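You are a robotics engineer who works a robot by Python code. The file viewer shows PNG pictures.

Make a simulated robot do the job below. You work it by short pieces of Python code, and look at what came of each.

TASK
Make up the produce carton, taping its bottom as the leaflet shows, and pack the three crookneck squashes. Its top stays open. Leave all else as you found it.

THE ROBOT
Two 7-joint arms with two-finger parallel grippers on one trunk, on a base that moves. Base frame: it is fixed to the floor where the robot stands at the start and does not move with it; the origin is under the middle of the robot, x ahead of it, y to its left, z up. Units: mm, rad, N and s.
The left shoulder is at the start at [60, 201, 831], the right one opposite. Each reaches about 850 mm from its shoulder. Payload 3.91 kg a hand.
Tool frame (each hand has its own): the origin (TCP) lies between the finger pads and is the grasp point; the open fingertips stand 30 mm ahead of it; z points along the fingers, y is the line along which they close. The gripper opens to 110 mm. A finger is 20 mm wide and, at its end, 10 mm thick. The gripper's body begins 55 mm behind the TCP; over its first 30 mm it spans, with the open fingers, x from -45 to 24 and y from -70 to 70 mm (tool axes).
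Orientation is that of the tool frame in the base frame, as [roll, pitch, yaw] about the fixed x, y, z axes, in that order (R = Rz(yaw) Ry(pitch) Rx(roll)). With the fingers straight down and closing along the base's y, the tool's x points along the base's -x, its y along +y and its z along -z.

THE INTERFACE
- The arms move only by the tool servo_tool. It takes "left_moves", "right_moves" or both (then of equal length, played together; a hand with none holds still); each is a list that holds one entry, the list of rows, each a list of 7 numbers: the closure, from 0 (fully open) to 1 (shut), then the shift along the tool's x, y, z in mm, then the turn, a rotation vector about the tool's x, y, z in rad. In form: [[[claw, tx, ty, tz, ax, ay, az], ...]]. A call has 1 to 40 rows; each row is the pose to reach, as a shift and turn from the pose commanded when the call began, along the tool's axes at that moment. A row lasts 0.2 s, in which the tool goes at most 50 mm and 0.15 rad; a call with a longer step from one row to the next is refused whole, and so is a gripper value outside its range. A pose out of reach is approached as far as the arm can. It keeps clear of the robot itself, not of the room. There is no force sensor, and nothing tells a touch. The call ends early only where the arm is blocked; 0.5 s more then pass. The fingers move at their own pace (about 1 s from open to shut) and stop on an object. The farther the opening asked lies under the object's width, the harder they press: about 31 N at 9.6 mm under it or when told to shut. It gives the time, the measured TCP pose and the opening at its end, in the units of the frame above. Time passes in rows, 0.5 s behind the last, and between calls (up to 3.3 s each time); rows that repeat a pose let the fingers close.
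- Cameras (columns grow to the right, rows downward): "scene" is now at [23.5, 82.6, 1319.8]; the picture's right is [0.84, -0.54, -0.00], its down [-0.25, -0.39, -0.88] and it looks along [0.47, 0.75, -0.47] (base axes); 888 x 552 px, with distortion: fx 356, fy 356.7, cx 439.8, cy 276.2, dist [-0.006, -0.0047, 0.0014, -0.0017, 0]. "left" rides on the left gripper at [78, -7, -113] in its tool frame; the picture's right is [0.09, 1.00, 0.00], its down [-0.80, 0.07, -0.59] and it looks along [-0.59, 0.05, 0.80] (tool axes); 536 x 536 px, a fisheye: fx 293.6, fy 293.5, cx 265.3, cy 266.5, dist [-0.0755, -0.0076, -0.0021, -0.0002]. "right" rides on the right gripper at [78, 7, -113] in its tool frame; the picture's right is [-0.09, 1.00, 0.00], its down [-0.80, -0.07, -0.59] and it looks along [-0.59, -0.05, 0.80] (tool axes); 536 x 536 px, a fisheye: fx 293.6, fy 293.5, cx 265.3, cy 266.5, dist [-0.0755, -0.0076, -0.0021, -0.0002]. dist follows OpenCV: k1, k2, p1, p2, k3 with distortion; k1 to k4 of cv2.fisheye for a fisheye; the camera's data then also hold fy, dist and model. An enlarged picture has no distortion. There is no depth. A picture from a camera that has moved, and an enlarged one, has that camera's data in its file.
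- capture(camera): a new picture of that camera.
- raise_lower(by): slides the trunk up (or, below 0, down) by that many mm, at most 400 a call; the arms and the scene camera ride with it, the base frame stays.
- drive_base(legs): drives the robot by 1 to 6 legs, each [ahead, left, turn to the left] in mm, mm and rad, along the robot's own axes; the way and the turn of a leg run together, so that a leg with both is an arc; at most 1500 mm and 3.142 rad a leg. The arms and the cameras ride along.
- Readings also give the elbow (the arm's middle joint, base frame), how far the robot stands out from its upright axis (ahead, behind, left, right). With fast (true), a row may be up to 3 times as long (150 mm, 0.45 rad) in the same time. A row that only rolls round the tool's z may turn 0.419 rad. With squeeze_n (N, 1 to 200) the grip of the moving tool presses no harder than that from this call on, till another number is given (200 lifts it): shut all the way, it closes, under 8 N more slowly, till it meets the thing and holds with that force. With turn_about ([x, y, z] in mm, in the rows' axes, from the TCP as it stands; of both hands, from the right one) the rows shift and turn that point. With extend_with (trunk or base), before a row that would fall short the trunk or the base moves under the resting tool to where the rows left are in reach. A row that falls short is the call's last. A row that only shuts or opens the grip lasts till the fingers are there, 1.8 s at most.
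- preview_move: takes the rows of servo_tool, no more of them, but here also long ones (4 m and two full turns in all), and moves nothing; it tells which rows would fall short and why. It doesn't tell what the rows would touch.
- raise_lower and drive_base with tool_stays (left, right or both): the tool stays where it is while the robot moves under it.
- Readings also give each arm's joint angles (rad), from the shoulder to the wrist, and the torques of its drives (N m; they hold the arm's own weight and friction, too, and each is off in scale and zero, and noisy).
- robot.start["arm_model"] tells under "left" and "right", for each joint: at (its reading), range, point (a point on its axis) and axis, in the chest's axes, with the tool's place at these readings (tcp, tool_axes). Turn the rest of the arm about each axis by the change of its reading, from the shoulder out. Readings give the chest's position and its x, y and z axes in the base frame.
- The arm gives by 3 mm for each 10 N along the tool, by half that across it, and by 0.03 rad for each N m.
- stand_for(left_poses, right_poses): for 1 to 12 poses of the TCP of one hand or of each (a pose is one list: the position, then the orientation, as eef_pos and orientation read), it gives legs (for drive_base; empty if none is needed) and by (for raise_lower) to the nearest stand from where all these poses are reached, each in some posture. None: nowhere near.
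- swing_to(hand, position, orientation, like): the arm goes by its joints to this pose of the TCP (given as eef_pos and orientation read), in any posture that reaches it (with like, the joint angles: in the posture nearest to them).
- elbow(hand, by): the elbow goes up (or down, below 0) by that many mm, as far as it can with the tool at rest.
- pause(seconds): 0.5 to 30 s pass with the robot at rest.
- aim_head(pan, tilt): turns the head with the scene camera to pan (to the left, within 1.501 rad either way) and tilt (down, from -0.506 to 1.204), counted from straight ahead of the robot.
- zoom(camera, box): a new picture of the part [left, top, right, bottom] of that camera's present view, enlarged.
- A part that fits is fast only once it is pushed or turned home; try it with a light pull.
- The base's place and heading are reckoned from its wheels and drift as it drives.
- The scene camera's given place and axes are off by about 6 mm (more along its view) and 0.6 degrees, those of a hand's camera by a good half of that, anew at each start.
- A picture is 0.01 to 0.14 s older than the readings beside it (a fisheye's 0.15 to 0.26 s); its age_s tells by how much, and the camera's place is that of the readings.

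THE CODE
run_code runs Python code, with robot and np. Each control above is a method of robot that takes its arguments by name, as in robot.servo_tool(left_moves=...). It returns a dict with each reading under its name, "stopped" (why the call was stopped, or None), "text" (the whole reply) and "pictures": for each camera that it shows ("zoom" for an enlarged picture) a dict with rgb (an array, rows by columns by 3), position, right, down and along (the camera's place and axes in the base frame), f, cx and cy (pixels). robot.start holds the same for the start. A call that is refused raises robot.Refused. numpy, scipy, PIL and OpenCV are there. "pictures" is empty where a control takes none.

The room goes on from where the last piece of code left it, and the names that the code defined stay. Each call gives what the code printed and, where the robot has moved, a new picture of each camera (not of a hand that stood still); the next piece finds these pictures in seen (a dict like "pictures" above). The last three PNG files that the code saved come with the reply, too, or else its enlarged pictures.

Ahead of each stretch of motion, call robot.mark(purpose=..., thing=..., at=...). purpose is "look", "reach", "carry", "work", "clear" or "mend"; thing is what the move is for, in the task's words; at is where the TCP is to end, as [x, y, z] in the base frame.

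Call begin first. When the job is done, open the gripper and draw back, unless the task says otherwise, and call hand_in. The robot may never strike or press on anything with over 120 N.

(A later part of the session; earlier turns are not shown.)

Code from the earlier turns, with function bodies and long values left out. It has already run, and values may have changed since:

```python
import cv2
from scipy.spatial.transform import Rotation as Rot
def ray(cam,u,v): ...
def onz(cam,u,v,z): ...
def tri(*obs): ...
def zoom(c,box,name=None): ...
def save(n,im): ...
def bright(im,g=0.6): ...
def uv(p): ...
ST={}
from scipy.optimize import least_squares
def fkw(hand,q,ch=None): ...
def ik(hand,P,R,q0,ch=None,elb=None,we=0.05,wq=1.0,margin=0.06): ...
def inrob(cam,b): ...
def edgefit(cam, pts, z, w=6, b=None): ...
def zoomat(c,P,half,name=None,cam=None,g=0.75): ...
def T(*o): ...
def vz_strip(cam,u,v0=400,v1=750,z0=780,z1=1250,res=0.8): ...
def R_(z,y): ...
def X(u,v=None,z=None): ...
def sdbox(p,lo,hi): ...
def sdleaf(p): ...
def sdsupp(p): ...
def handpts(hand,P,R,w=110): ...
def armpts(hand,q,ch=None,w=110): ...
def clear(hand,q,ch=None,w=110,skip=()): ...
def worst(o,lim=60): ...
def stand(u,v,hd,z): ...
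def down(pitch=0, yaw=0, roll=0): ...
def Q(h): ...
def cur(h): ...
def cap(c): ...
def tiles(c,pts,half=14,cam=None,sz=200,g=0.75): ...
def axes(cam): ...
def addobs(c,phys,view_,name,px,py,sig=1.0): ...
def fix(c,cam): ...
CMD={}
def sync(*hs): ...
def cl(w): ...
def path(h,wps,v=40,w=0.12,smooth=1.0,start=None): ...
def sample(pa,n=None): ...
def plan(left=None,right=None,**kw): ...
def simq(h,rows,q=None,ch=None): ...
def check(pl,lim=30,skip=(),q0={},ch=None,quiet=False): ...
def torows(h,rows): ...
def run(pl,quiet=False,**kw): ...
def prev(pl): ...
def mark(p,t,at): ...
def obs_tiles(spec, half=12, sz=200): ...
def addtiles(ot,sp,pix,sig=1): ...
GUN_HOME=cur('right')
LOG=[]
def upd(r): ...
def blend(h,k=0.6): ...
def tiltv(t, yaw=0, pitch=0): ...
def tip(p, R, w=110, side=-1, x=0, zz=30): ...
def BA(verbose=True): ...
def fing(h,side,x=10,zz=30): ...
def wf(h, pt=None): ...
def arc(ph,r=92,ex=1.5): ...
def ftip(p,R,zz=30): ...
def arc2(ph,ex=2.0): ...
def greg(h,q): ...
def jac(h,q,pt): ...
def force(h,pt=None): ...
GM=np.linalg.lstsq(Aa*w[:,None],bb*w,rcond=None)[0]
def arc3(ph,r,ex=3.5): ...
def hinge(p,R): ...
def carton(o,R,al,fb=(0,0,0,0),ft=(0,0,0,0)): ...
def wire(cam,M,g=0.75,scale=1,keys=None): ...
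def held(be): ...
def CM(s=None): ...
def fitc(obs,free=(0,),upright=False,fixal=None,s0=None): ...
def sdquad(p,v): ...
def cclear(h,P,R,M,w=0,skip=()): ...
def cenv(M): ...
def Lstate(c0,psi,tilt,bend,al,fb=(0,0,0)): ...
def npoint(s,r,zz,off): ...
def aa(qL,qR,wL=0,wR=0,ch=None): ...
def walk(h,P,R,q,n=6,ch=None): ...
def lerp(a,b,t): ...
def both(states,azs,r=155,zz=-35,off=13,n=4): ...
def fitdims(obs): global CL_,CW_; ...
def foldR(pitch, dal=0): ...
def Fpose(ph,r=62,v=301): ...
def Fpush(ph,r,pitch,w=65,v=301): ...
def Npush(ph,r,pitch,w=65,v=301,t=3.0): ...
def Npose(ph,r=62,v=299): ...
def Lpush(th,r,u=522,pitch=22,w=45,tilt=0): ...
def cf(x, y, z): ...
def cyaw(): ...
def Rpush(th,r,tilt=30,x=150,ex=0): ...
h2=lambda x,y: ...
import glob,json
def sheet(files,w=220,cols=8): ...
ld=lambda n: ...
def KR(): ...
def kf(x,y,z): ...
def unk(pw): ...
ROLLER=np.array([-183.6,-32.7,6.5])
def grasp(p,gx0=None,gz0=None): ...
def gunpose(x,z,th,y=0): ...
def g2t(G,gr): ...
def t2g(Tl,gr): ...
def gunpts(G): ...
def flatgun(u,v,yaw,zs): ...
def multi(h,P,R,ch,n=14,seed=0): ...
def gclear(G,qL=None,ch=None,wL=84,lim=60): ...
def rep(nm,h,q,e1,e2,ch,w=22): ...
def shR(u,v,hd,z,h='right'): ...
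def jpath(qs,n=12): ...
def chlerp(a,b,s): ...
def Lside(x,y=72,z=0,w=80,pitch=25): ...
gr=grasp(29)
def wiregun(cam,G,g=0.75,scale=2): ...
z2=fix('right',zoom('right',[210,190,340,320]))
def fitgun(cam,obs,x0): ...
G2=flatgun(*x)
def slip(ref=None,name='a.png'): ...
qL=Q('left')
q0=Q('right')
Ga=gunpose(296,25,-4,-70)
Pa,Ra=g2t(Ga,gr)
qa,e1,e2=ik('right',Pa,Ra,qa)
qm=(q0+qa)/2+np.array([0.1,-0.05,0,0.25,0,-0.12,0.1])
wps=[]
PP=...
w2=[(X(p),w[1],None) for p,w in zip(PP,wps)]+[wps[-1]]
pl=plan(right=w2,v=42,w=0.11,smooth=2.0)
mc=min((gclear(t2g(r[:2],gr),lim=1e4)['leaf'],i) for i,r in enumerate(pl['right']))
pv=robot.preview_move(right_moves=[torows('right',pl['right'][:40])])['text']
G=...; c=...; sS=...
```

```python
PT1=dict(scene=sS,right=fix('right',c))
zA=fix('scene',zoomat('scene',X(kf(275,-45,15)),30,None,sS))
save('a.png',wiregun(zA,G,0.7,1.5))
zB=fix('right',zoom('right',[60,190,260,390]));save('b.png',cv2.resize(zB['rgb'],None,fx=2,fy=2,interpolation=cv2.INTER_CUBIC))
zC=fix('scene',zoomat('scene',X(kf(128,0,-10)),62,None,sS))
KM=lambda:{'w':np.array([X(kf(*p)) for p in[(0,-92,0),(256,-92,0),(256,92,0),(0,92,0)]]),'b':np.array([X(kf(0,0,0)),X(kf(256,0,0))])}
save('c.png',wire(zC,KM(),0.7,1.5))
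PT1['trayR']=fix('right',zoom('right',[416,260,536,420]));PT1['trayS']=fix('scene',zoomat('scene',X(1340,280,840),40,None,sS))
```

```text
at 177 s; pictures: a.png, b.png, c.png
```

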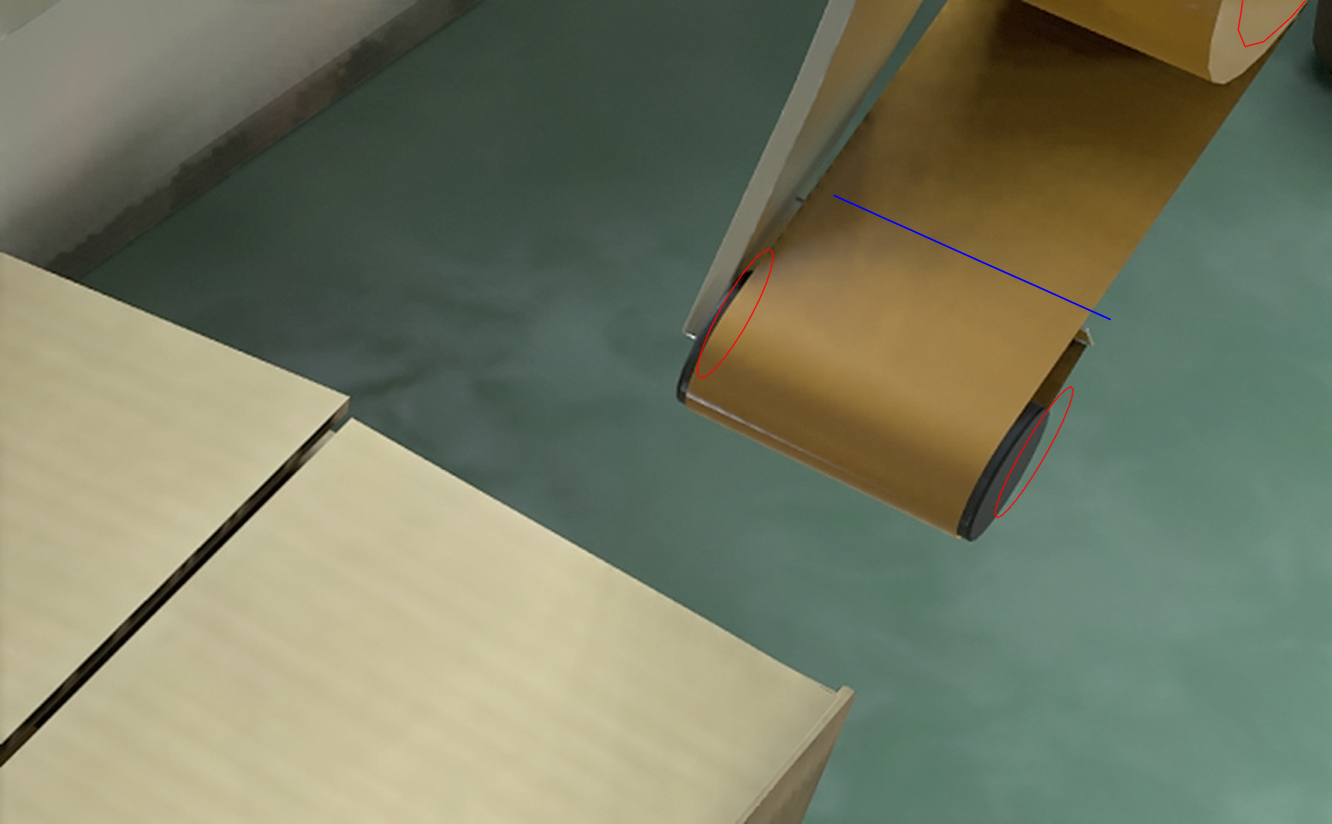

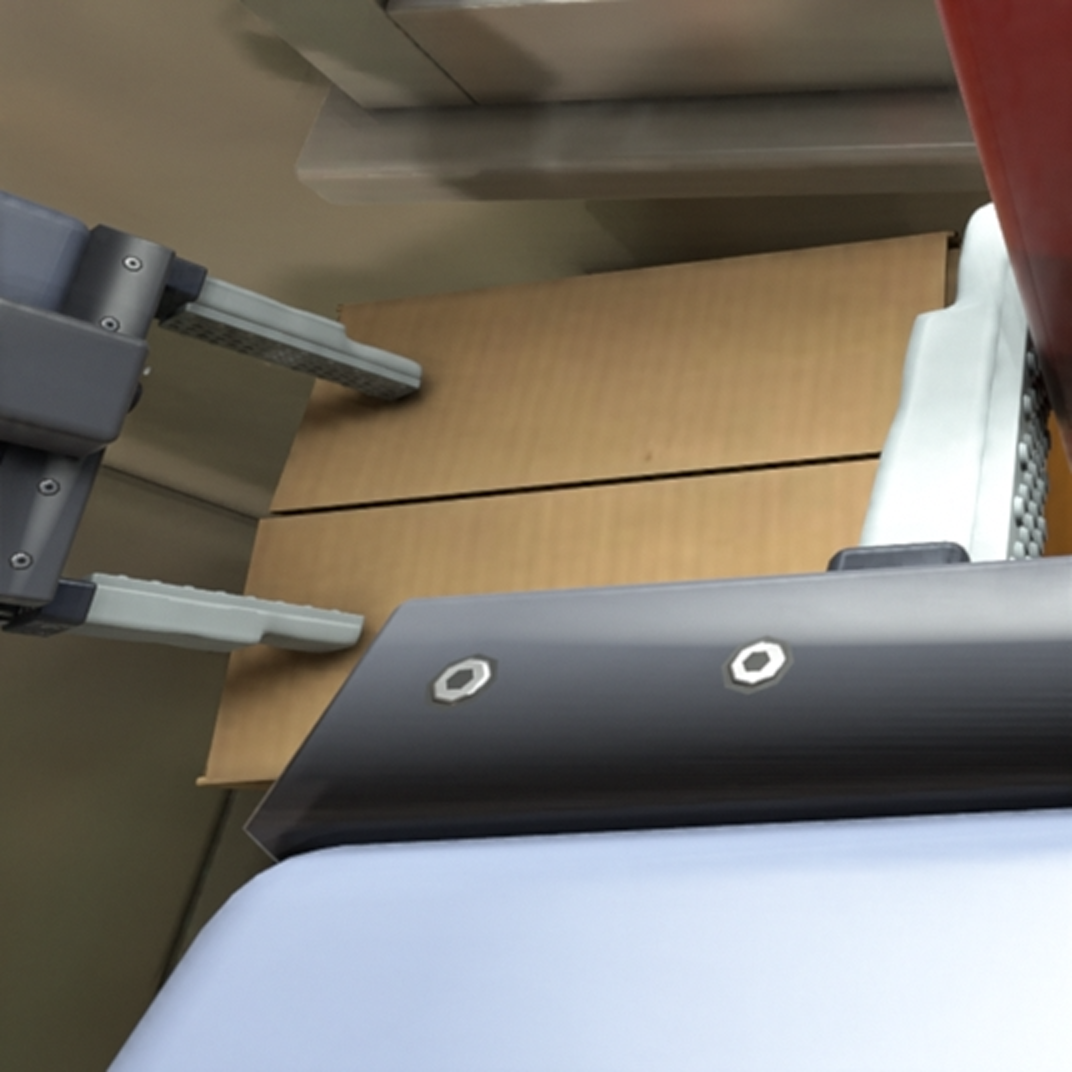

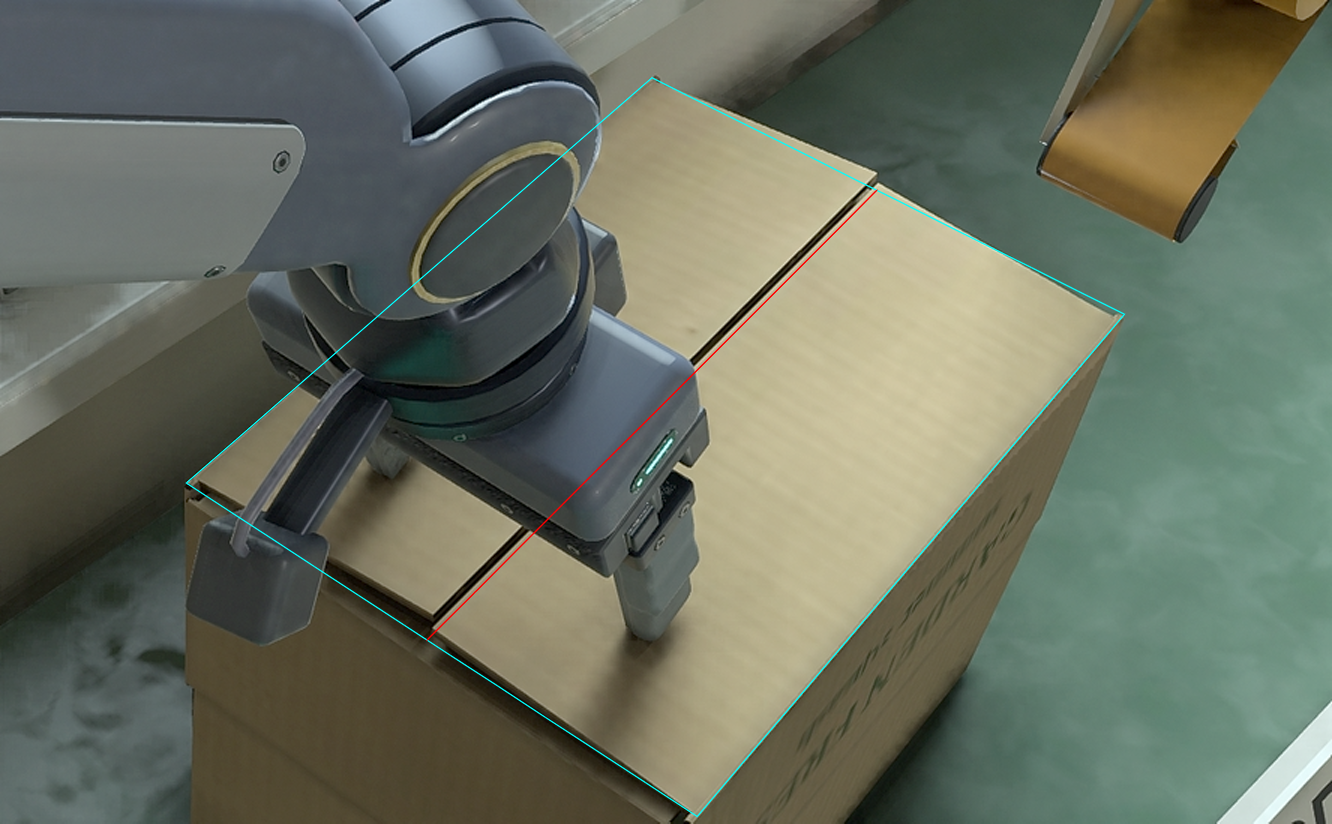

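```python
def lpose(l,h): return np.array(l[h+'_eef_pos'],float),Rot.from_euler('xyz',l[h+'_orientation']).as_matrix()
def camin(cam,F):
    o=dict(cam);o['position']=F[1].T@(np.array(cam['position'])-F[0])
    for k in('right','down','along'):o[k]=F[1].T@np.array(cam[k])
    return o
Ggr=t2g(lpose(LOG[-3],'right'),gr);print(uv(Ggr[0]),uv(G2[0]))
ca=camin(z2,Ggr);cb=camin(zA,G)
h15=lambda x,y:((x+.5)/1.5-.5,(y+.5)/1.5-.5)
print('roller top',tri((ca,*h2(300,884)),(cb,*h15(1009,473))))
print('blade top tip',tri((ca,*h2(471,835)),(cb,*h15(1093,345))))
for k,zz in(('r',-19),('r',-20.5)): print(onz(ca,*h2(300,884),zz),onz(cb,*h15(1009,473),zz))
# home pictures
def ldc(n):
    d=json.load(open('pics/%s.json'%n));d['rgb']=ld(n);return d
for n in('113_zoom','089_zoom','058_zoom','077_zoom','092_zoom'): print(n,uv(ldc(n)['position']).round())
GH=t2g(GUN_HOME,(np.zeros(3),np.eye(3))) if isinstance(GUN_HOME,tuple) else None;print(GUN_HOME)
```

```text
[ 260.797 -640.406 1108.549] [ 263.017 -640.224 1106.656]
roller top (array([-191.158,  -30.386,  -17.308]), [1.0, 1.0])
blade top tip (array([-180.151,   -4.634,  -16.259]), [0.9, 0.9])
[-189.426  -30.086  -19.   ] [-180.935  -44.578  -19.   ]
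[-185.11  -29.36  -20.5 ] [-175.371  -52.588  -20.5  ]
113_zoom [ 295.  340. 1314.]
089_zoom [ 366.   50. 1288.]
058_zoom [ 362.  188. 1292.]
077_zoom [ 162.  147. 1564.]
092_zoom [ 162.  147. 1564.]
(array([501.8, 402. , 859.3]), array([[ 0.336, -0.942, -0.002],
       [-0.942, -0.336,  0.004],
       [-0.004,  0.001, -1.   ]]))
at 177 s; pictures: none, as the robot has not moved
```

```python
ROLLER=np.array([-188,-31,7.5]);ROLLC=np.array([-82,28,7.5]);BLADE=np.array([-176.7,-5.8,7.5])
print('left',uv(cur('left')[0]),uv(CMD['left'][0]),force('left'))
def gp(x,z,th,y=0,sp=None):
    P,R=g2t(gunpose(x,z,th,y),gr);return (P,R,None) if sp is None else (P,R,None,sp)
def roll_at(): G=t2g(cur('right'),gr);return unk(G[0]+G[1]@ROLLER).round(1),round(np.degrees(np.arctan2(-(KR().T@uv(G[1][:,0]))[0],G[1][2,0])),1)
print(roll_at())
pl=plan(right=[gp(290,-25,-7,-20,25),gp(280,-56,-9,0,15),gp(275,-56,-9,0,5)],left=[(CMD['left'][0]-[0,0,3.5],None,None)],smooth=1.0)
check(pl,30);prev(pl)
print([round(np.linalg.norm(r[0]-205*r[1][:,2]-fkw('right',Q('right'))[2][1])) for r in pl['right']])
```

```text
left [ 518.572  329.781 1048.9  ] [ 517.688  330.734 1044.716] [ 3.1  0.4 -8.6]
(array([297.7, -68.4,  19.5]), np.float64(-3.9))
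left 9 rows; ikerr 0.0 0.0 q [-0.41  0.7   0.18  1.62 -0.6   0.71  0.3 ] elb [ 168.  352. 1379.] {}
right 9 rows; ikerr 0.0 0.0 q [0.31 1.09 0.59 0.42 0.14 1.26 2.03] elb [ 599.    0. 1221.] {}
arm-arm (205, 'body', 'el', 5)
every row is in reach
[639, 640, 641, 642, 642, 641, 639, 636, 636]
at 177 s; pictures: scene
```

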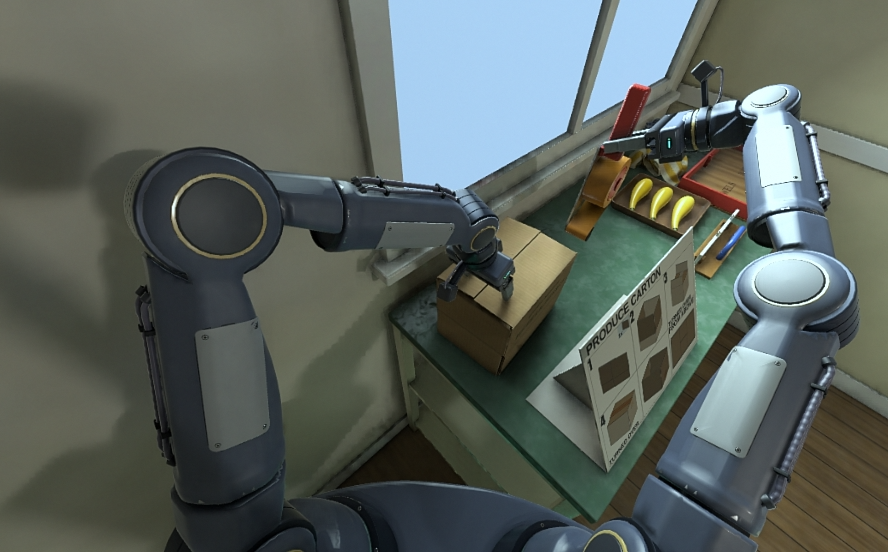

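```python
mark('work','tape the carton bottom',gp(268,-56,-9)[0])
pl=plan(right=[gp(290,-25,-7,-20,25),gp(280,-56,-9,0,15),gp(276,-56,-9,0,5)],left=[(CMD['left'][0]-[0,0,4.5],None,None)],smooth=1.0)
r=run(pl);blend('right')
print(roll_at(),force('left'),np.round(ST['right_joint torques'],2))
TQ0=np.array(ST['right_joint torques']);print(force('right'))
sS=fix('scene',cap('scene'));G=t2g(cur('right'),gr)
zA=fix('scene',zoomat('scene',X(kf(256,0,20)),40,None,sS));save('a.png',wire(dict(zA,rgb=wiregun(zA,G,1,1)),KM(),0.7,1.5))
```

```text
left at [ 518.6  331.  1044.2] err [0.9 0.3 4. ] rot [ 0.004 -0.007  0.002] w 83.8 elb [ 164.  348. 1381.] q [-0.42  0.69  0.18  1.62 -0.6   0.71  0.3 ] {}
right at [ 817.5  353.2 1148.9] err [-0.1 -2.6 -1.1] rot [ 0.004 -0.006 -0.001] w 22.0 elb [ 595.   -5. 1220.] q [0.33 1.09 0.65 0.44 0.08 1.25 2.04] {}
(array([276.8,  -1.8, -57.5]), np.float64(-8.6)) [ 2.6  1.  -8.9] [ -8.33 -21.73   5.34  -4.86   1.88  -0.31   0.07]
[-1.3  0.2  4.2]
at 180 s; pictures: scene, right, left, a.png
```

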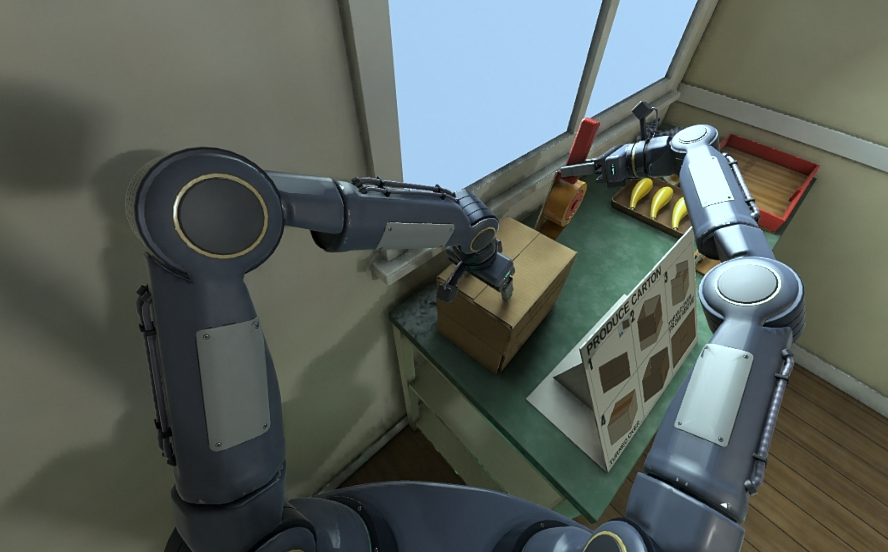

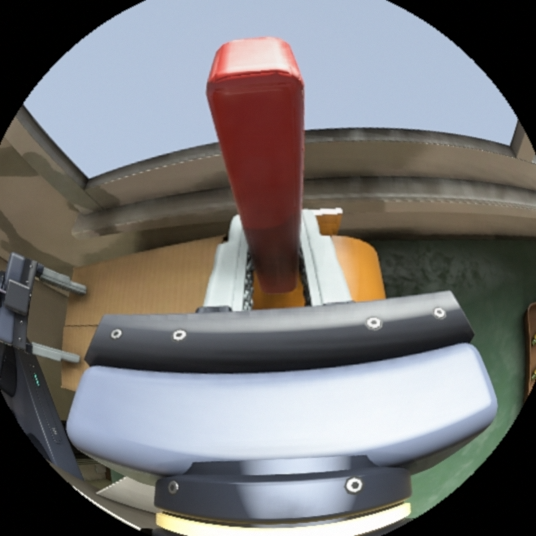

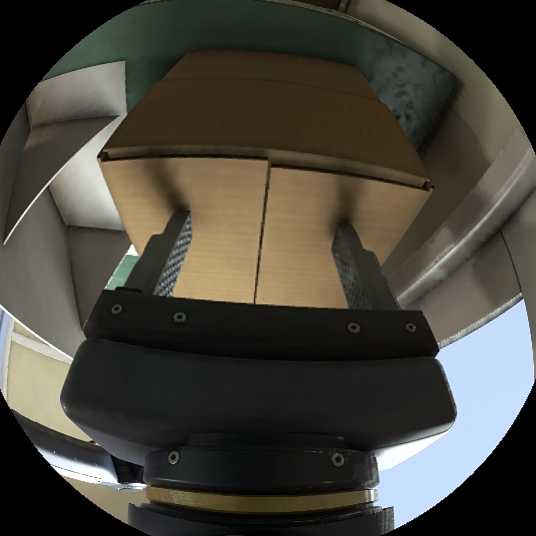

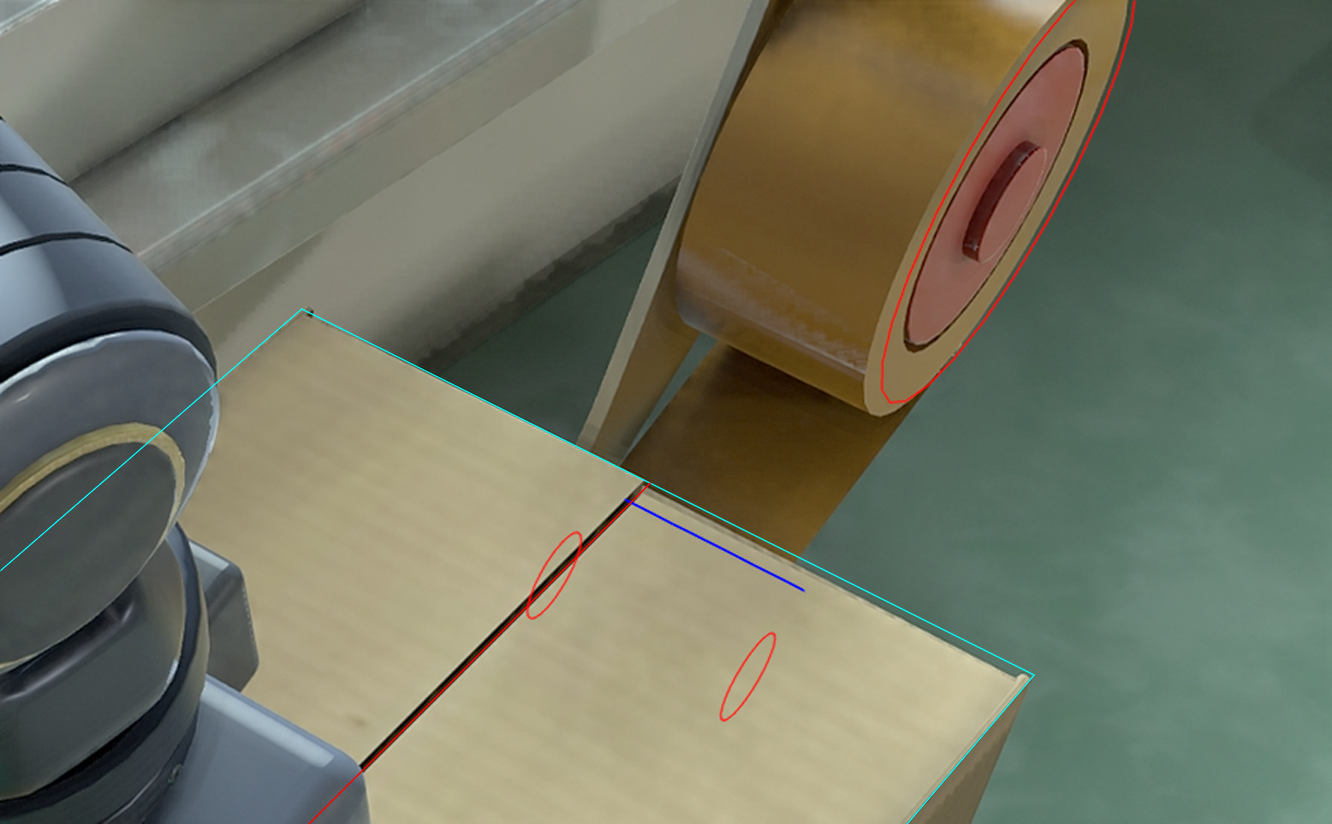

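```python
def tres(l):
    q=np.array(l['right_joint angles']);ch=(np.array(l['chest position'],float),np.array(l['chest axes'],float).T)
    P,R,pts,axs=fkw('right',q,ch);G=t2g((P,R),gr)
    J=lambda pt:np.array([np.cross(axs[i],(pt-pts[i])/1000) for i in range(7)])
    return np.array(l['right_joint torques'])-greg('right',q)@GM,G,J,axs
ids=[i for i,l in enumerate(LOG) if 21<l['right_gripper_width']<23][1:];print(ids)
def fpay(x):
    e=[]
    for i in ids:
        t,G,J,axs=tres(LOG[i]);e+=list((t-J(G[0]+G[1]@x[1:4])@[0,0,x[0]])/np.array([.6,.8,.4,.4,.06,.06,.06]))
    return np.r_[e,(x[1:4]-[-65,15,8])/15]
PAY=least_squares(fpay,np.array([4.3,-65,15,8.]));print(PAY.x.round(1),PAY.fun.round(1));PAY=PAY.x
def tpay(l):
    t,G,J,axs=tres(l);return t-J(G[0]+G[1]@PAY[1:4])@[0,0,PAY[0]],G,J
TB=tpay(ST)[0]
def rforce(l=None):
    t,G,J=tpay(ST if l is None else l);w=1/np.array([.6,.8,.4,.4,.05,.05,.05])
    F=np.linalg.lstsq(J(G[0]+G[1]@ROLLER)*w[:,None],(t-TB)*w,rcond=None)[0];return (KR().T@uv(F)).round(1)
pl=plan(right=[gp(263,-56,-9,-1,5)],left=[(CMD['left'][0]-[0,0,1.5],None,None)],smooth=0.5)
r=run(pl);print(roll_at(),'F roller',rforce(),'left',force('left'));c=slip()
```

```text
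[44, 45, 46]
[  4.1 -70.8  11.6   9.8] [-0.2 -1.8  0.5 -1.1 -0.4  2.6  1.  -0.8  1.7  1.4 -0.7 -1.7  0.5 -1.3 -0.4  1.8  2.8  0.3  3.   4.   1.2 -0.4 -0.2  0.1]
left at [ 518.6  329.7 1045.1] err [ 0.9 -1.1  6.4] rot [ 0.004 -0.009  0.003] w 83.8 elb [ 164.  348. 1381.] q [-0.42  0.69  0.18  1.62 -0.6   0.71  0.31] {}
right at [ 809.2  353.7 1150.9] err [4.4 0.5 0.9] rot [ 0.002 -0.033 -0.007] w 22.3 elb [ 595.  -24. 1237.] q [0.36 1.03 0.66 0.57 0.09 1.16 2.02] {}
(array([273.7,  -1. , -57. ]), np.float64(-7.1)) F roller [-5.5 -0.5  0.2] left [  4.9  -0.1 -13.6]
at 181 s; pictures: scene, right, a.png
```

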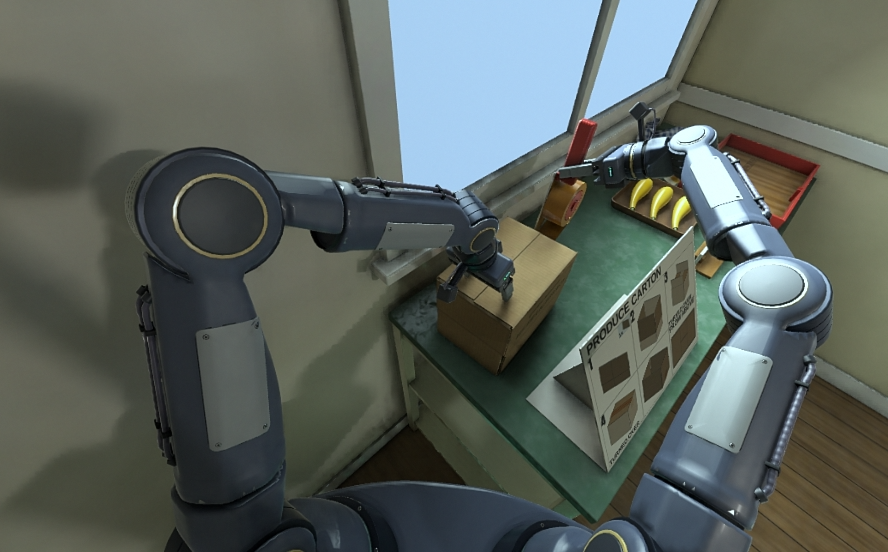

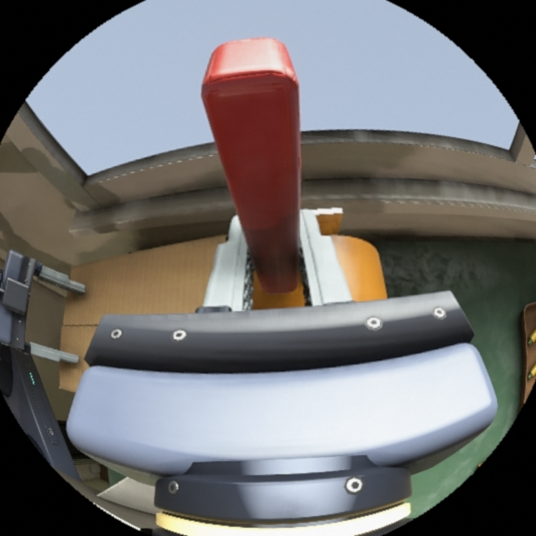

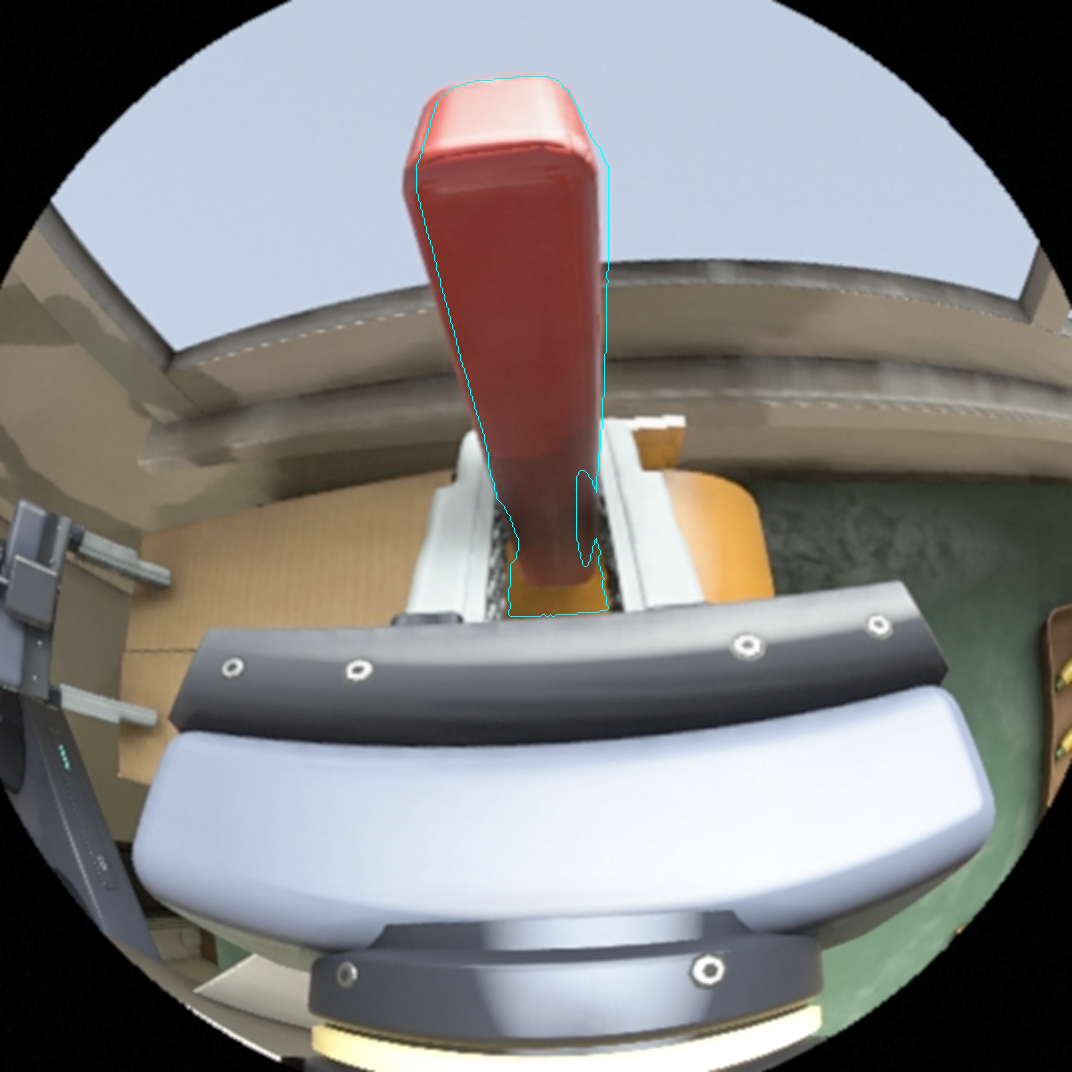

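```python
pl=plan(right=[gp(264.5,-14,-9,0,10)],smooth=0.7)
r=run(pl);print(roll_at(),'F roller',rforce(),'left',force('left'));c=slip()
def look(x=200,z=10,half=45,name='b.png',wires=False,y=0):
    global sS,zA
    sS=fix('scene',cap('scene'));G=t2g(cur('right'),gr)
    zA=fix('scene',zoomat('scene',X(kf(x,y,z)),half,None,sS))
    save(name,wire(dict(zA,rgb=wiregun(zA,G,1,1)),KM(),0.7,1.5) if wires else cv2.resize(bright(zA['rgb'],0.75),None,fx=1.5,fy=1.5,interpolation=cv2.INTER_CUBIC))
look(256,20,35)
```

```text
right at [ 809.9  353.8 1193.2] err [ 3.7 -0.6  1.2] rot [-0.    -0.026 -0.004] w 22.3 elb [ 591.   -4. 1240.] q [0.29 1.03 0.63 0.41 0.08 1.28 2.09] {}
(array([273. ,  -1.5, -14.4]), np.float64(-7.5)) F roller [-4.8 -0.2 -0.2] left [  3.6  -0.4 -12.8]
at 183 s; pictures: scene, right, a.png, b.png
```

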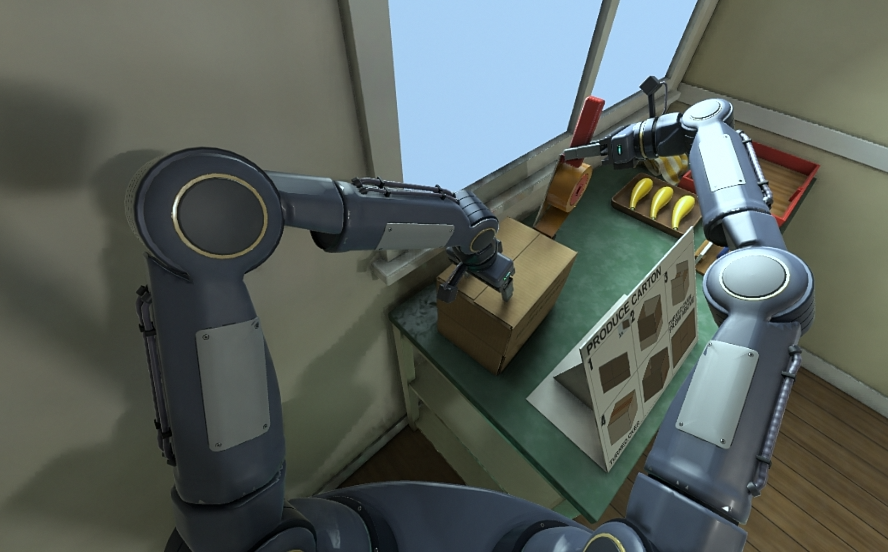

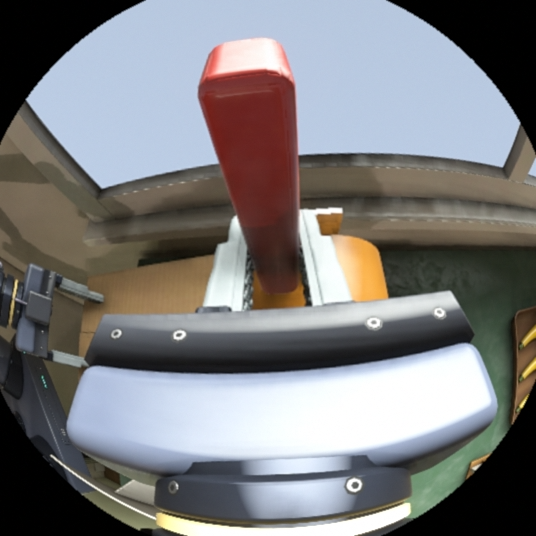

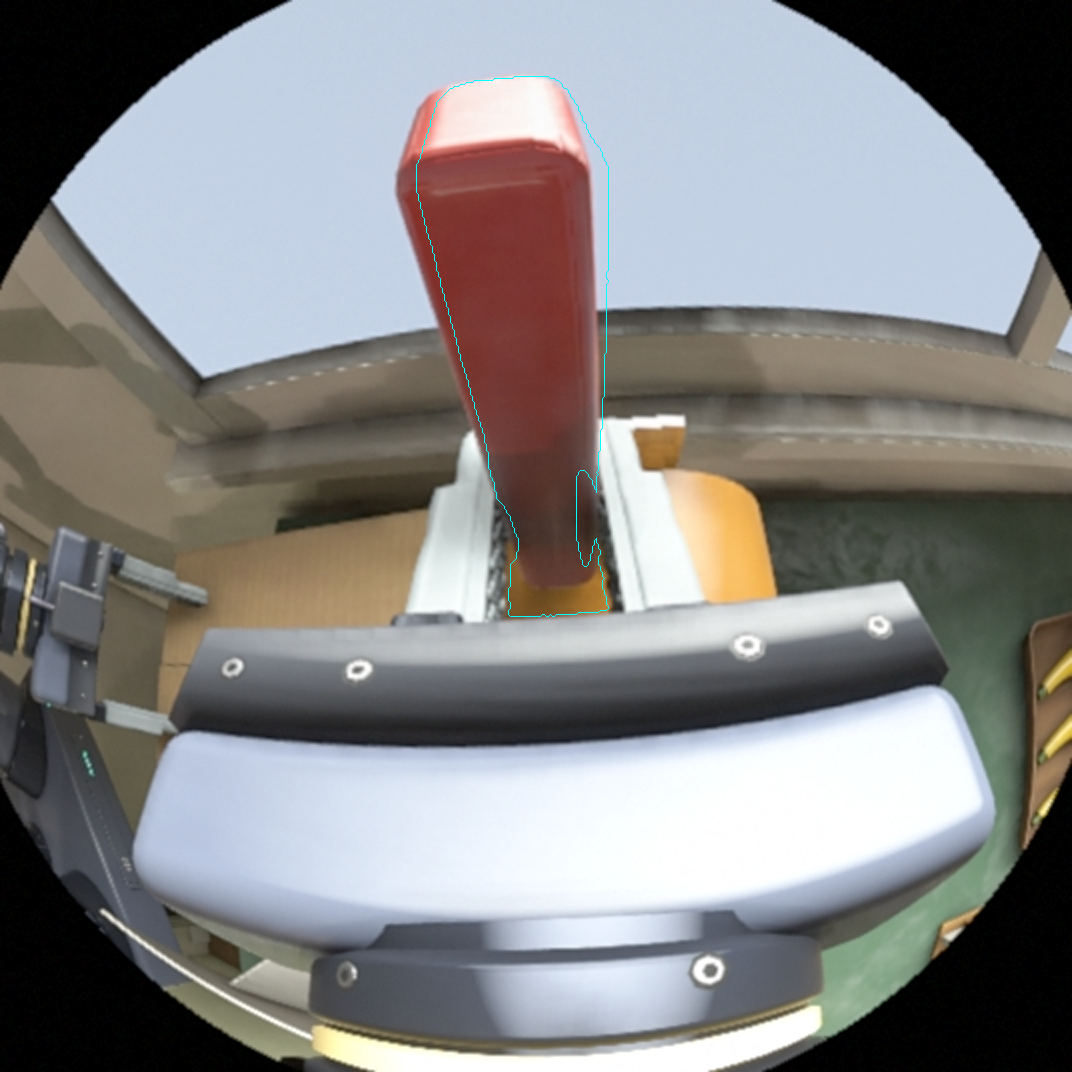

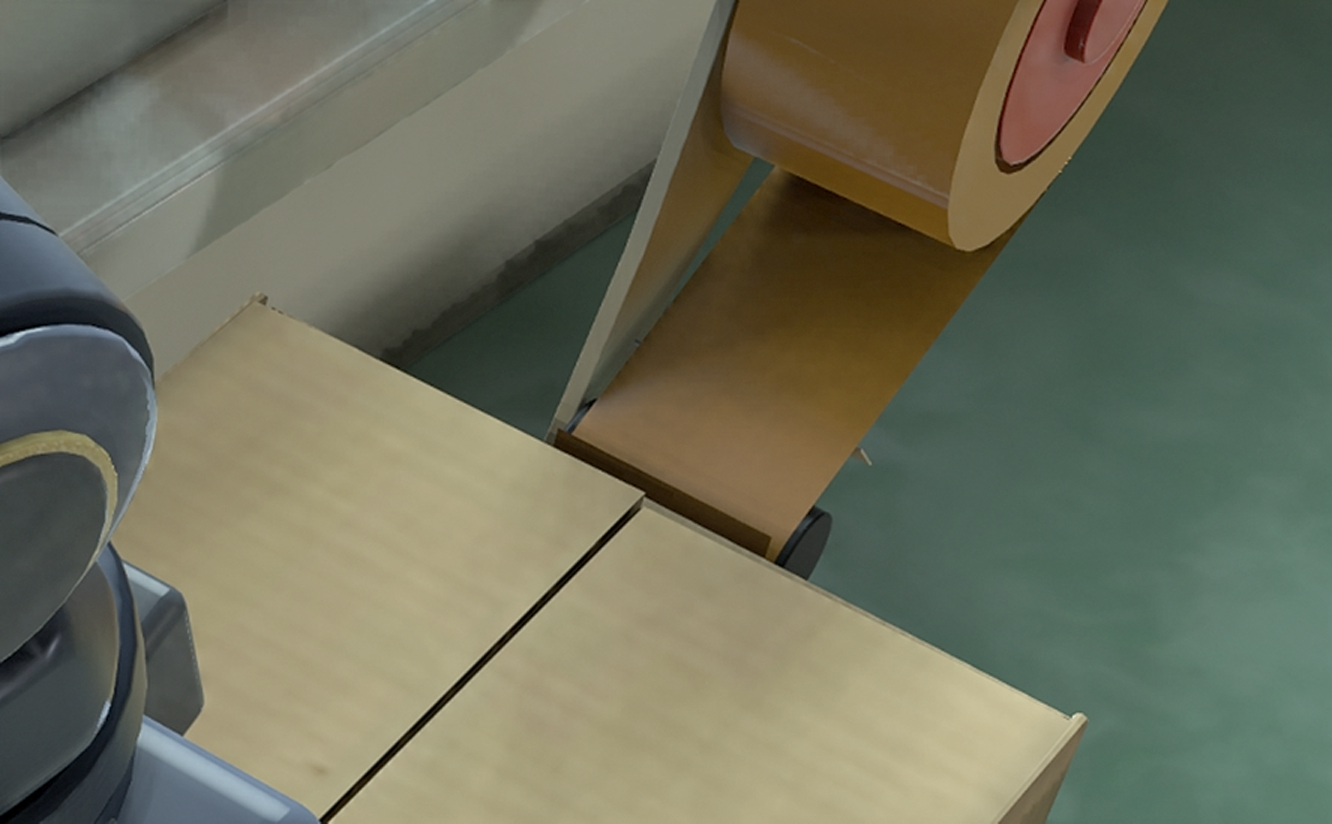

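```python
def onk(cam,px,py,ax,val):
    o,d=ray(cam,px,py);o=unk(o);d=KR().T@uv(d);return (o+d*(val-o[ax])/d[ax]).round(1)
for xx in(268,271,274): print(xx,'roller end',onk(zA,*h15(803,545),0,xx))
print('by y',onk(zA,*h15(803,545),1,-26))
print('piece',onk(zA,*h15(558,429),0,259),onk(zA,*h15(771,537),0,259))
print('seam far',onk(zA,*h15(645,497),2,0),'corner',onk(zA,*h15(1083,716),2,0),onk(zA,*h15(262,296),2,0))
z=fix('scene',zoomat('scene',X(kf(262,0,0)),14,None,sS));save('a.png',cv2.resize(bright(z['rgb'],0.65),None,fx=1.5,fy=1.5,interpolation=cv2.INTER_CUBIC))
```

```text
268 roller end [268.  -28.3  -5.1]
271 roller end [271.  -27.4  -7.7]
274 roller end [274.  -26.5 -10.3]
by y [275.6 -26.  -11.7]
piece [259.   22.3   1.5] [259.  -24.7   1.1]
seam far [254.4  -0.2   0. ] corner [254.4 -91.9   0. ] [256.9  89.7   0. ]
at 183 s; pictures: a.png
```

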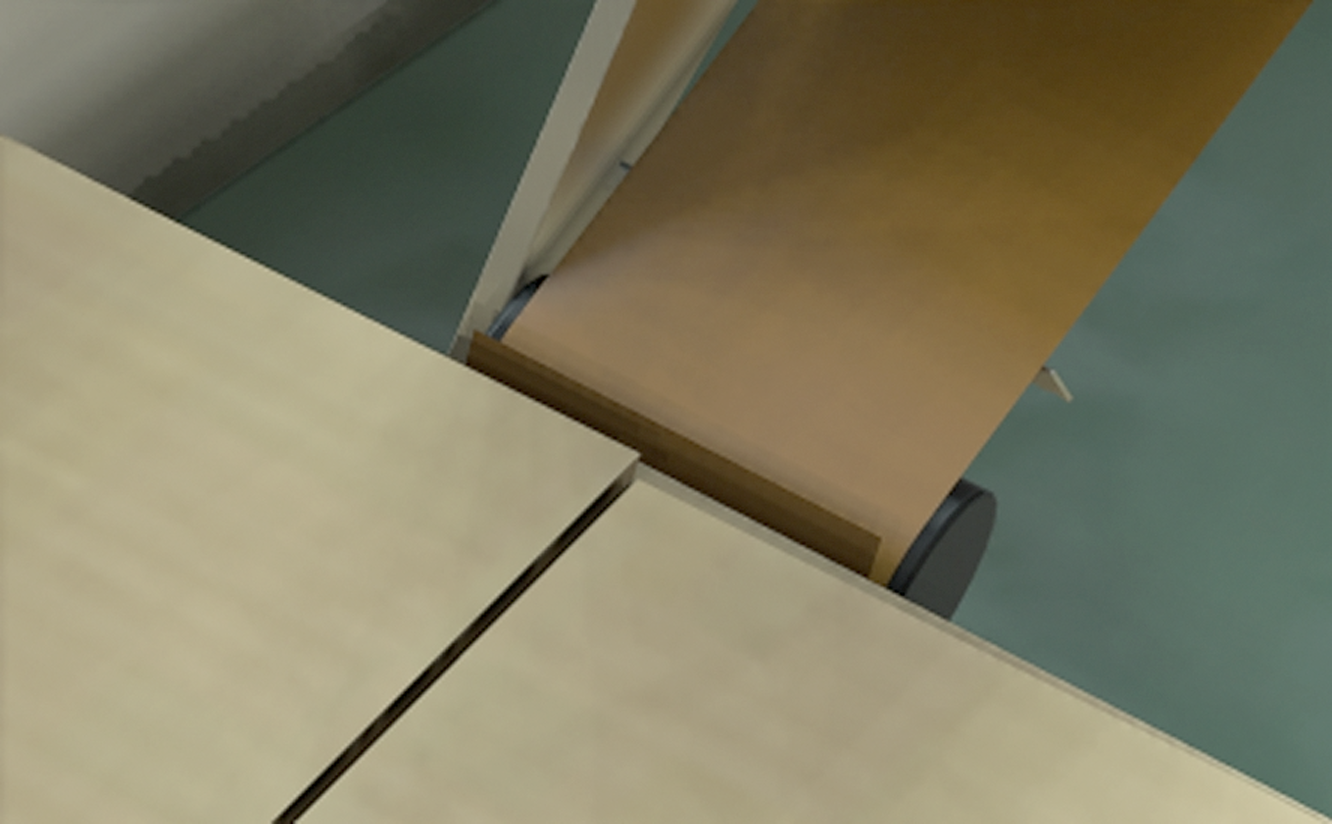

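```python
pl=plan(right=[gp(264.5,-5,-9,0,5),gp(262,2,-8.5,0,4),gp(256,6,-8,0,5),gp(247,7,-7,0,6),gp(225,7,-5,0,9)],smooth=0.6)
r=run(pl);print(roll_at(),'F roller',rforce(),'left',force('left'));c=slip()
look(235,20,35)
```

```text
right at [ 752.5  348.6 1220.1] err [-1.2  0.5  3.3] rot [-0.004  0.014  0.001] w 22.0 elb [ 570.  -56. 1298.] q [0.37 0.8  0.66 0.84 0.12 1.06 2.1 ] {}
(array([221.1,   0.1,  11. ]), np.float64(-5.8)) F roller [ 0.7 -0.7 -3.2] left [  3.7   1.4 -13. ]
at 186 s; pictures: scene, right, a.png, b.png
```

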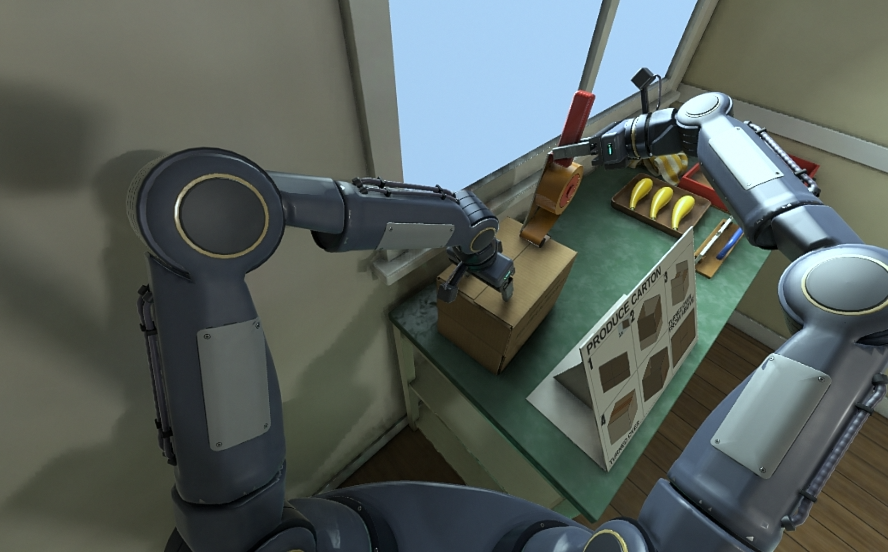

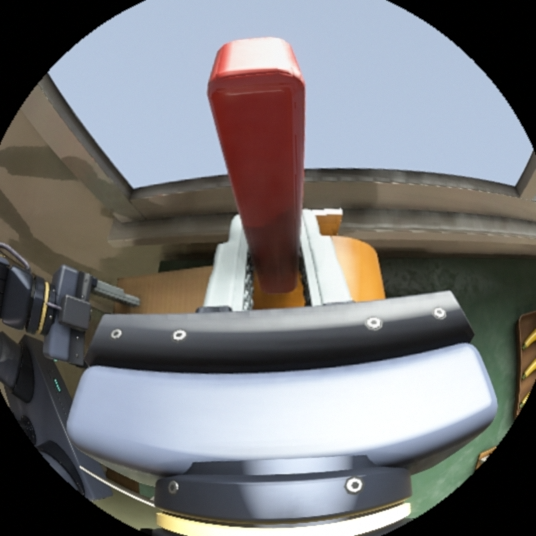

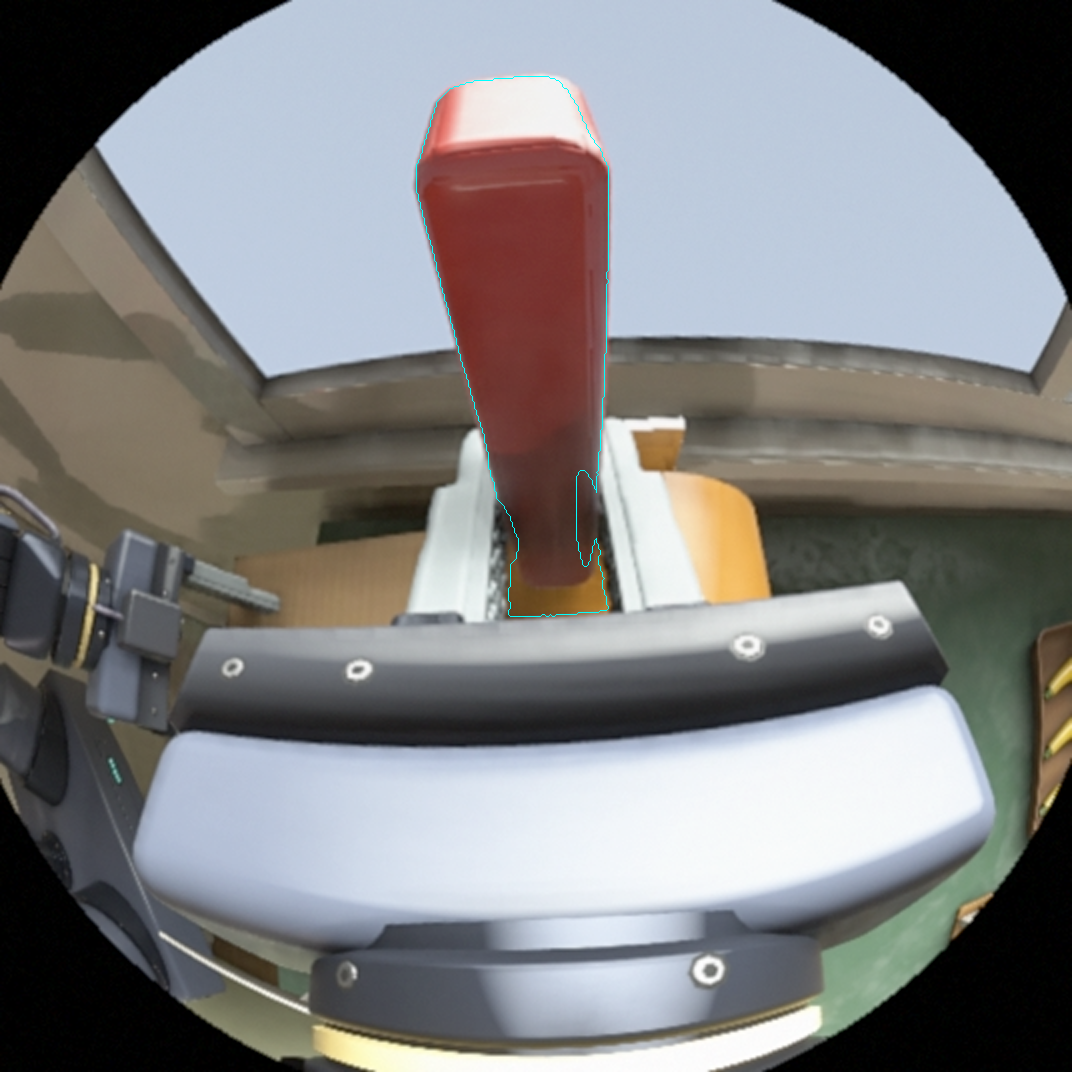

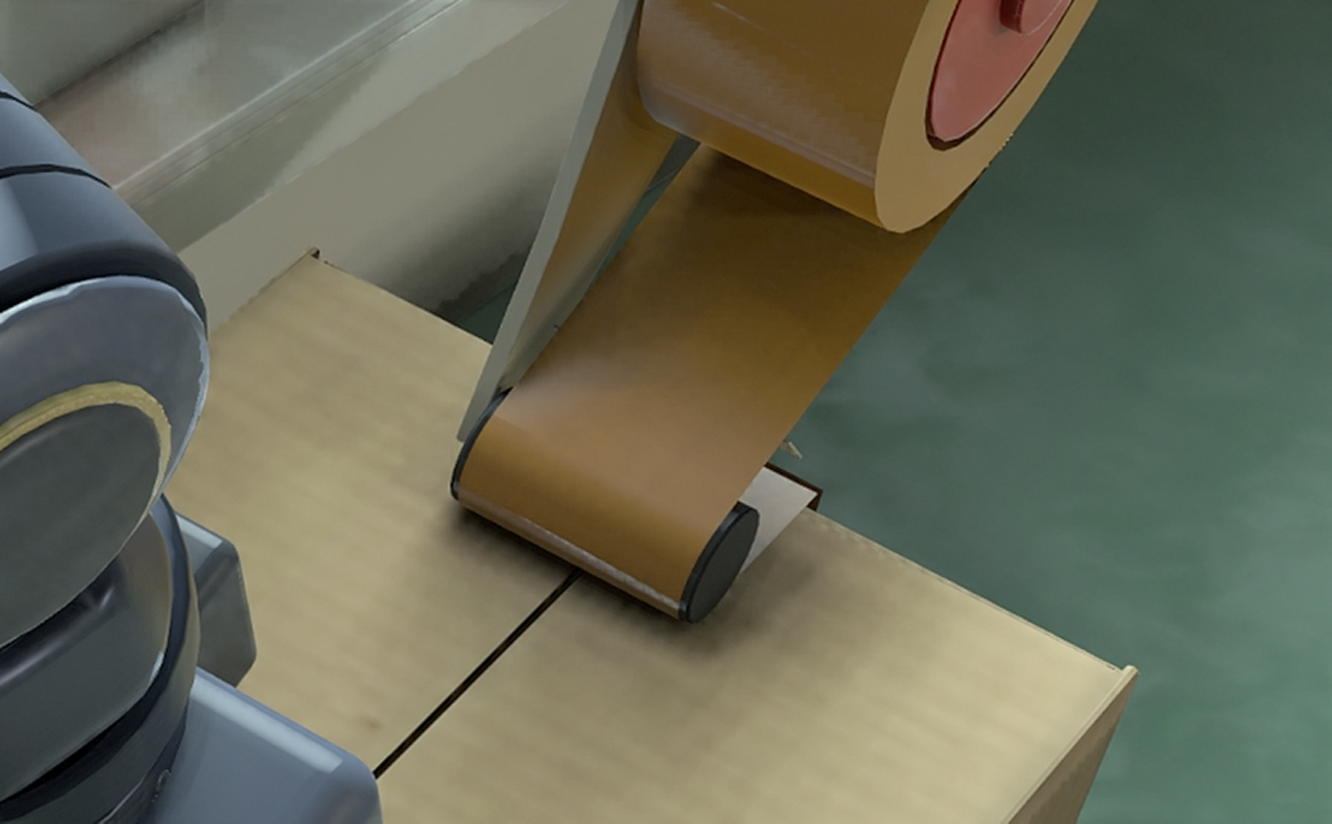

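```python
pl=plan(right=[gp(212,4.5,-5,0,8),gp(104,4.5,-2,0,14)],smooth=0.8)
check(pl,30);print(gclear(gunpose(100,11,-2),Q('left')))
r=run(pl);print(roll_at(),'F roller',rforce(),'left',force('left'));c=slip(name=None)
look(170,10,45)
```

```text
right 12 rows; ikerr 0.0 0.0 q [0.49 0.49 0.77 1.49 0.23 0.66 2.07] elb [ 512. -122. 1361.] {}
arm-arm (72, 'wr', 'body', 11)
{'left': (40, 'roller', 'fing'), 'axis': 543}
right at [ 624.3  333.  1220.4] err [0.9 0.5 3.8] rot [ 0.001  0.011 -0.004] w 22.0 elb [ 513. -122. 1364.] q [0.5  0.49 0.79 1.48 0.22 0.68 2.09] {}
(array([102.9,   0.9,   8.7]), np.float64(-2.6)) F roller [ -0.4  -1.1 -11.9] left [  3.4   1.  -12.4]
at 189 s; pictures: scene, right, b.png
```

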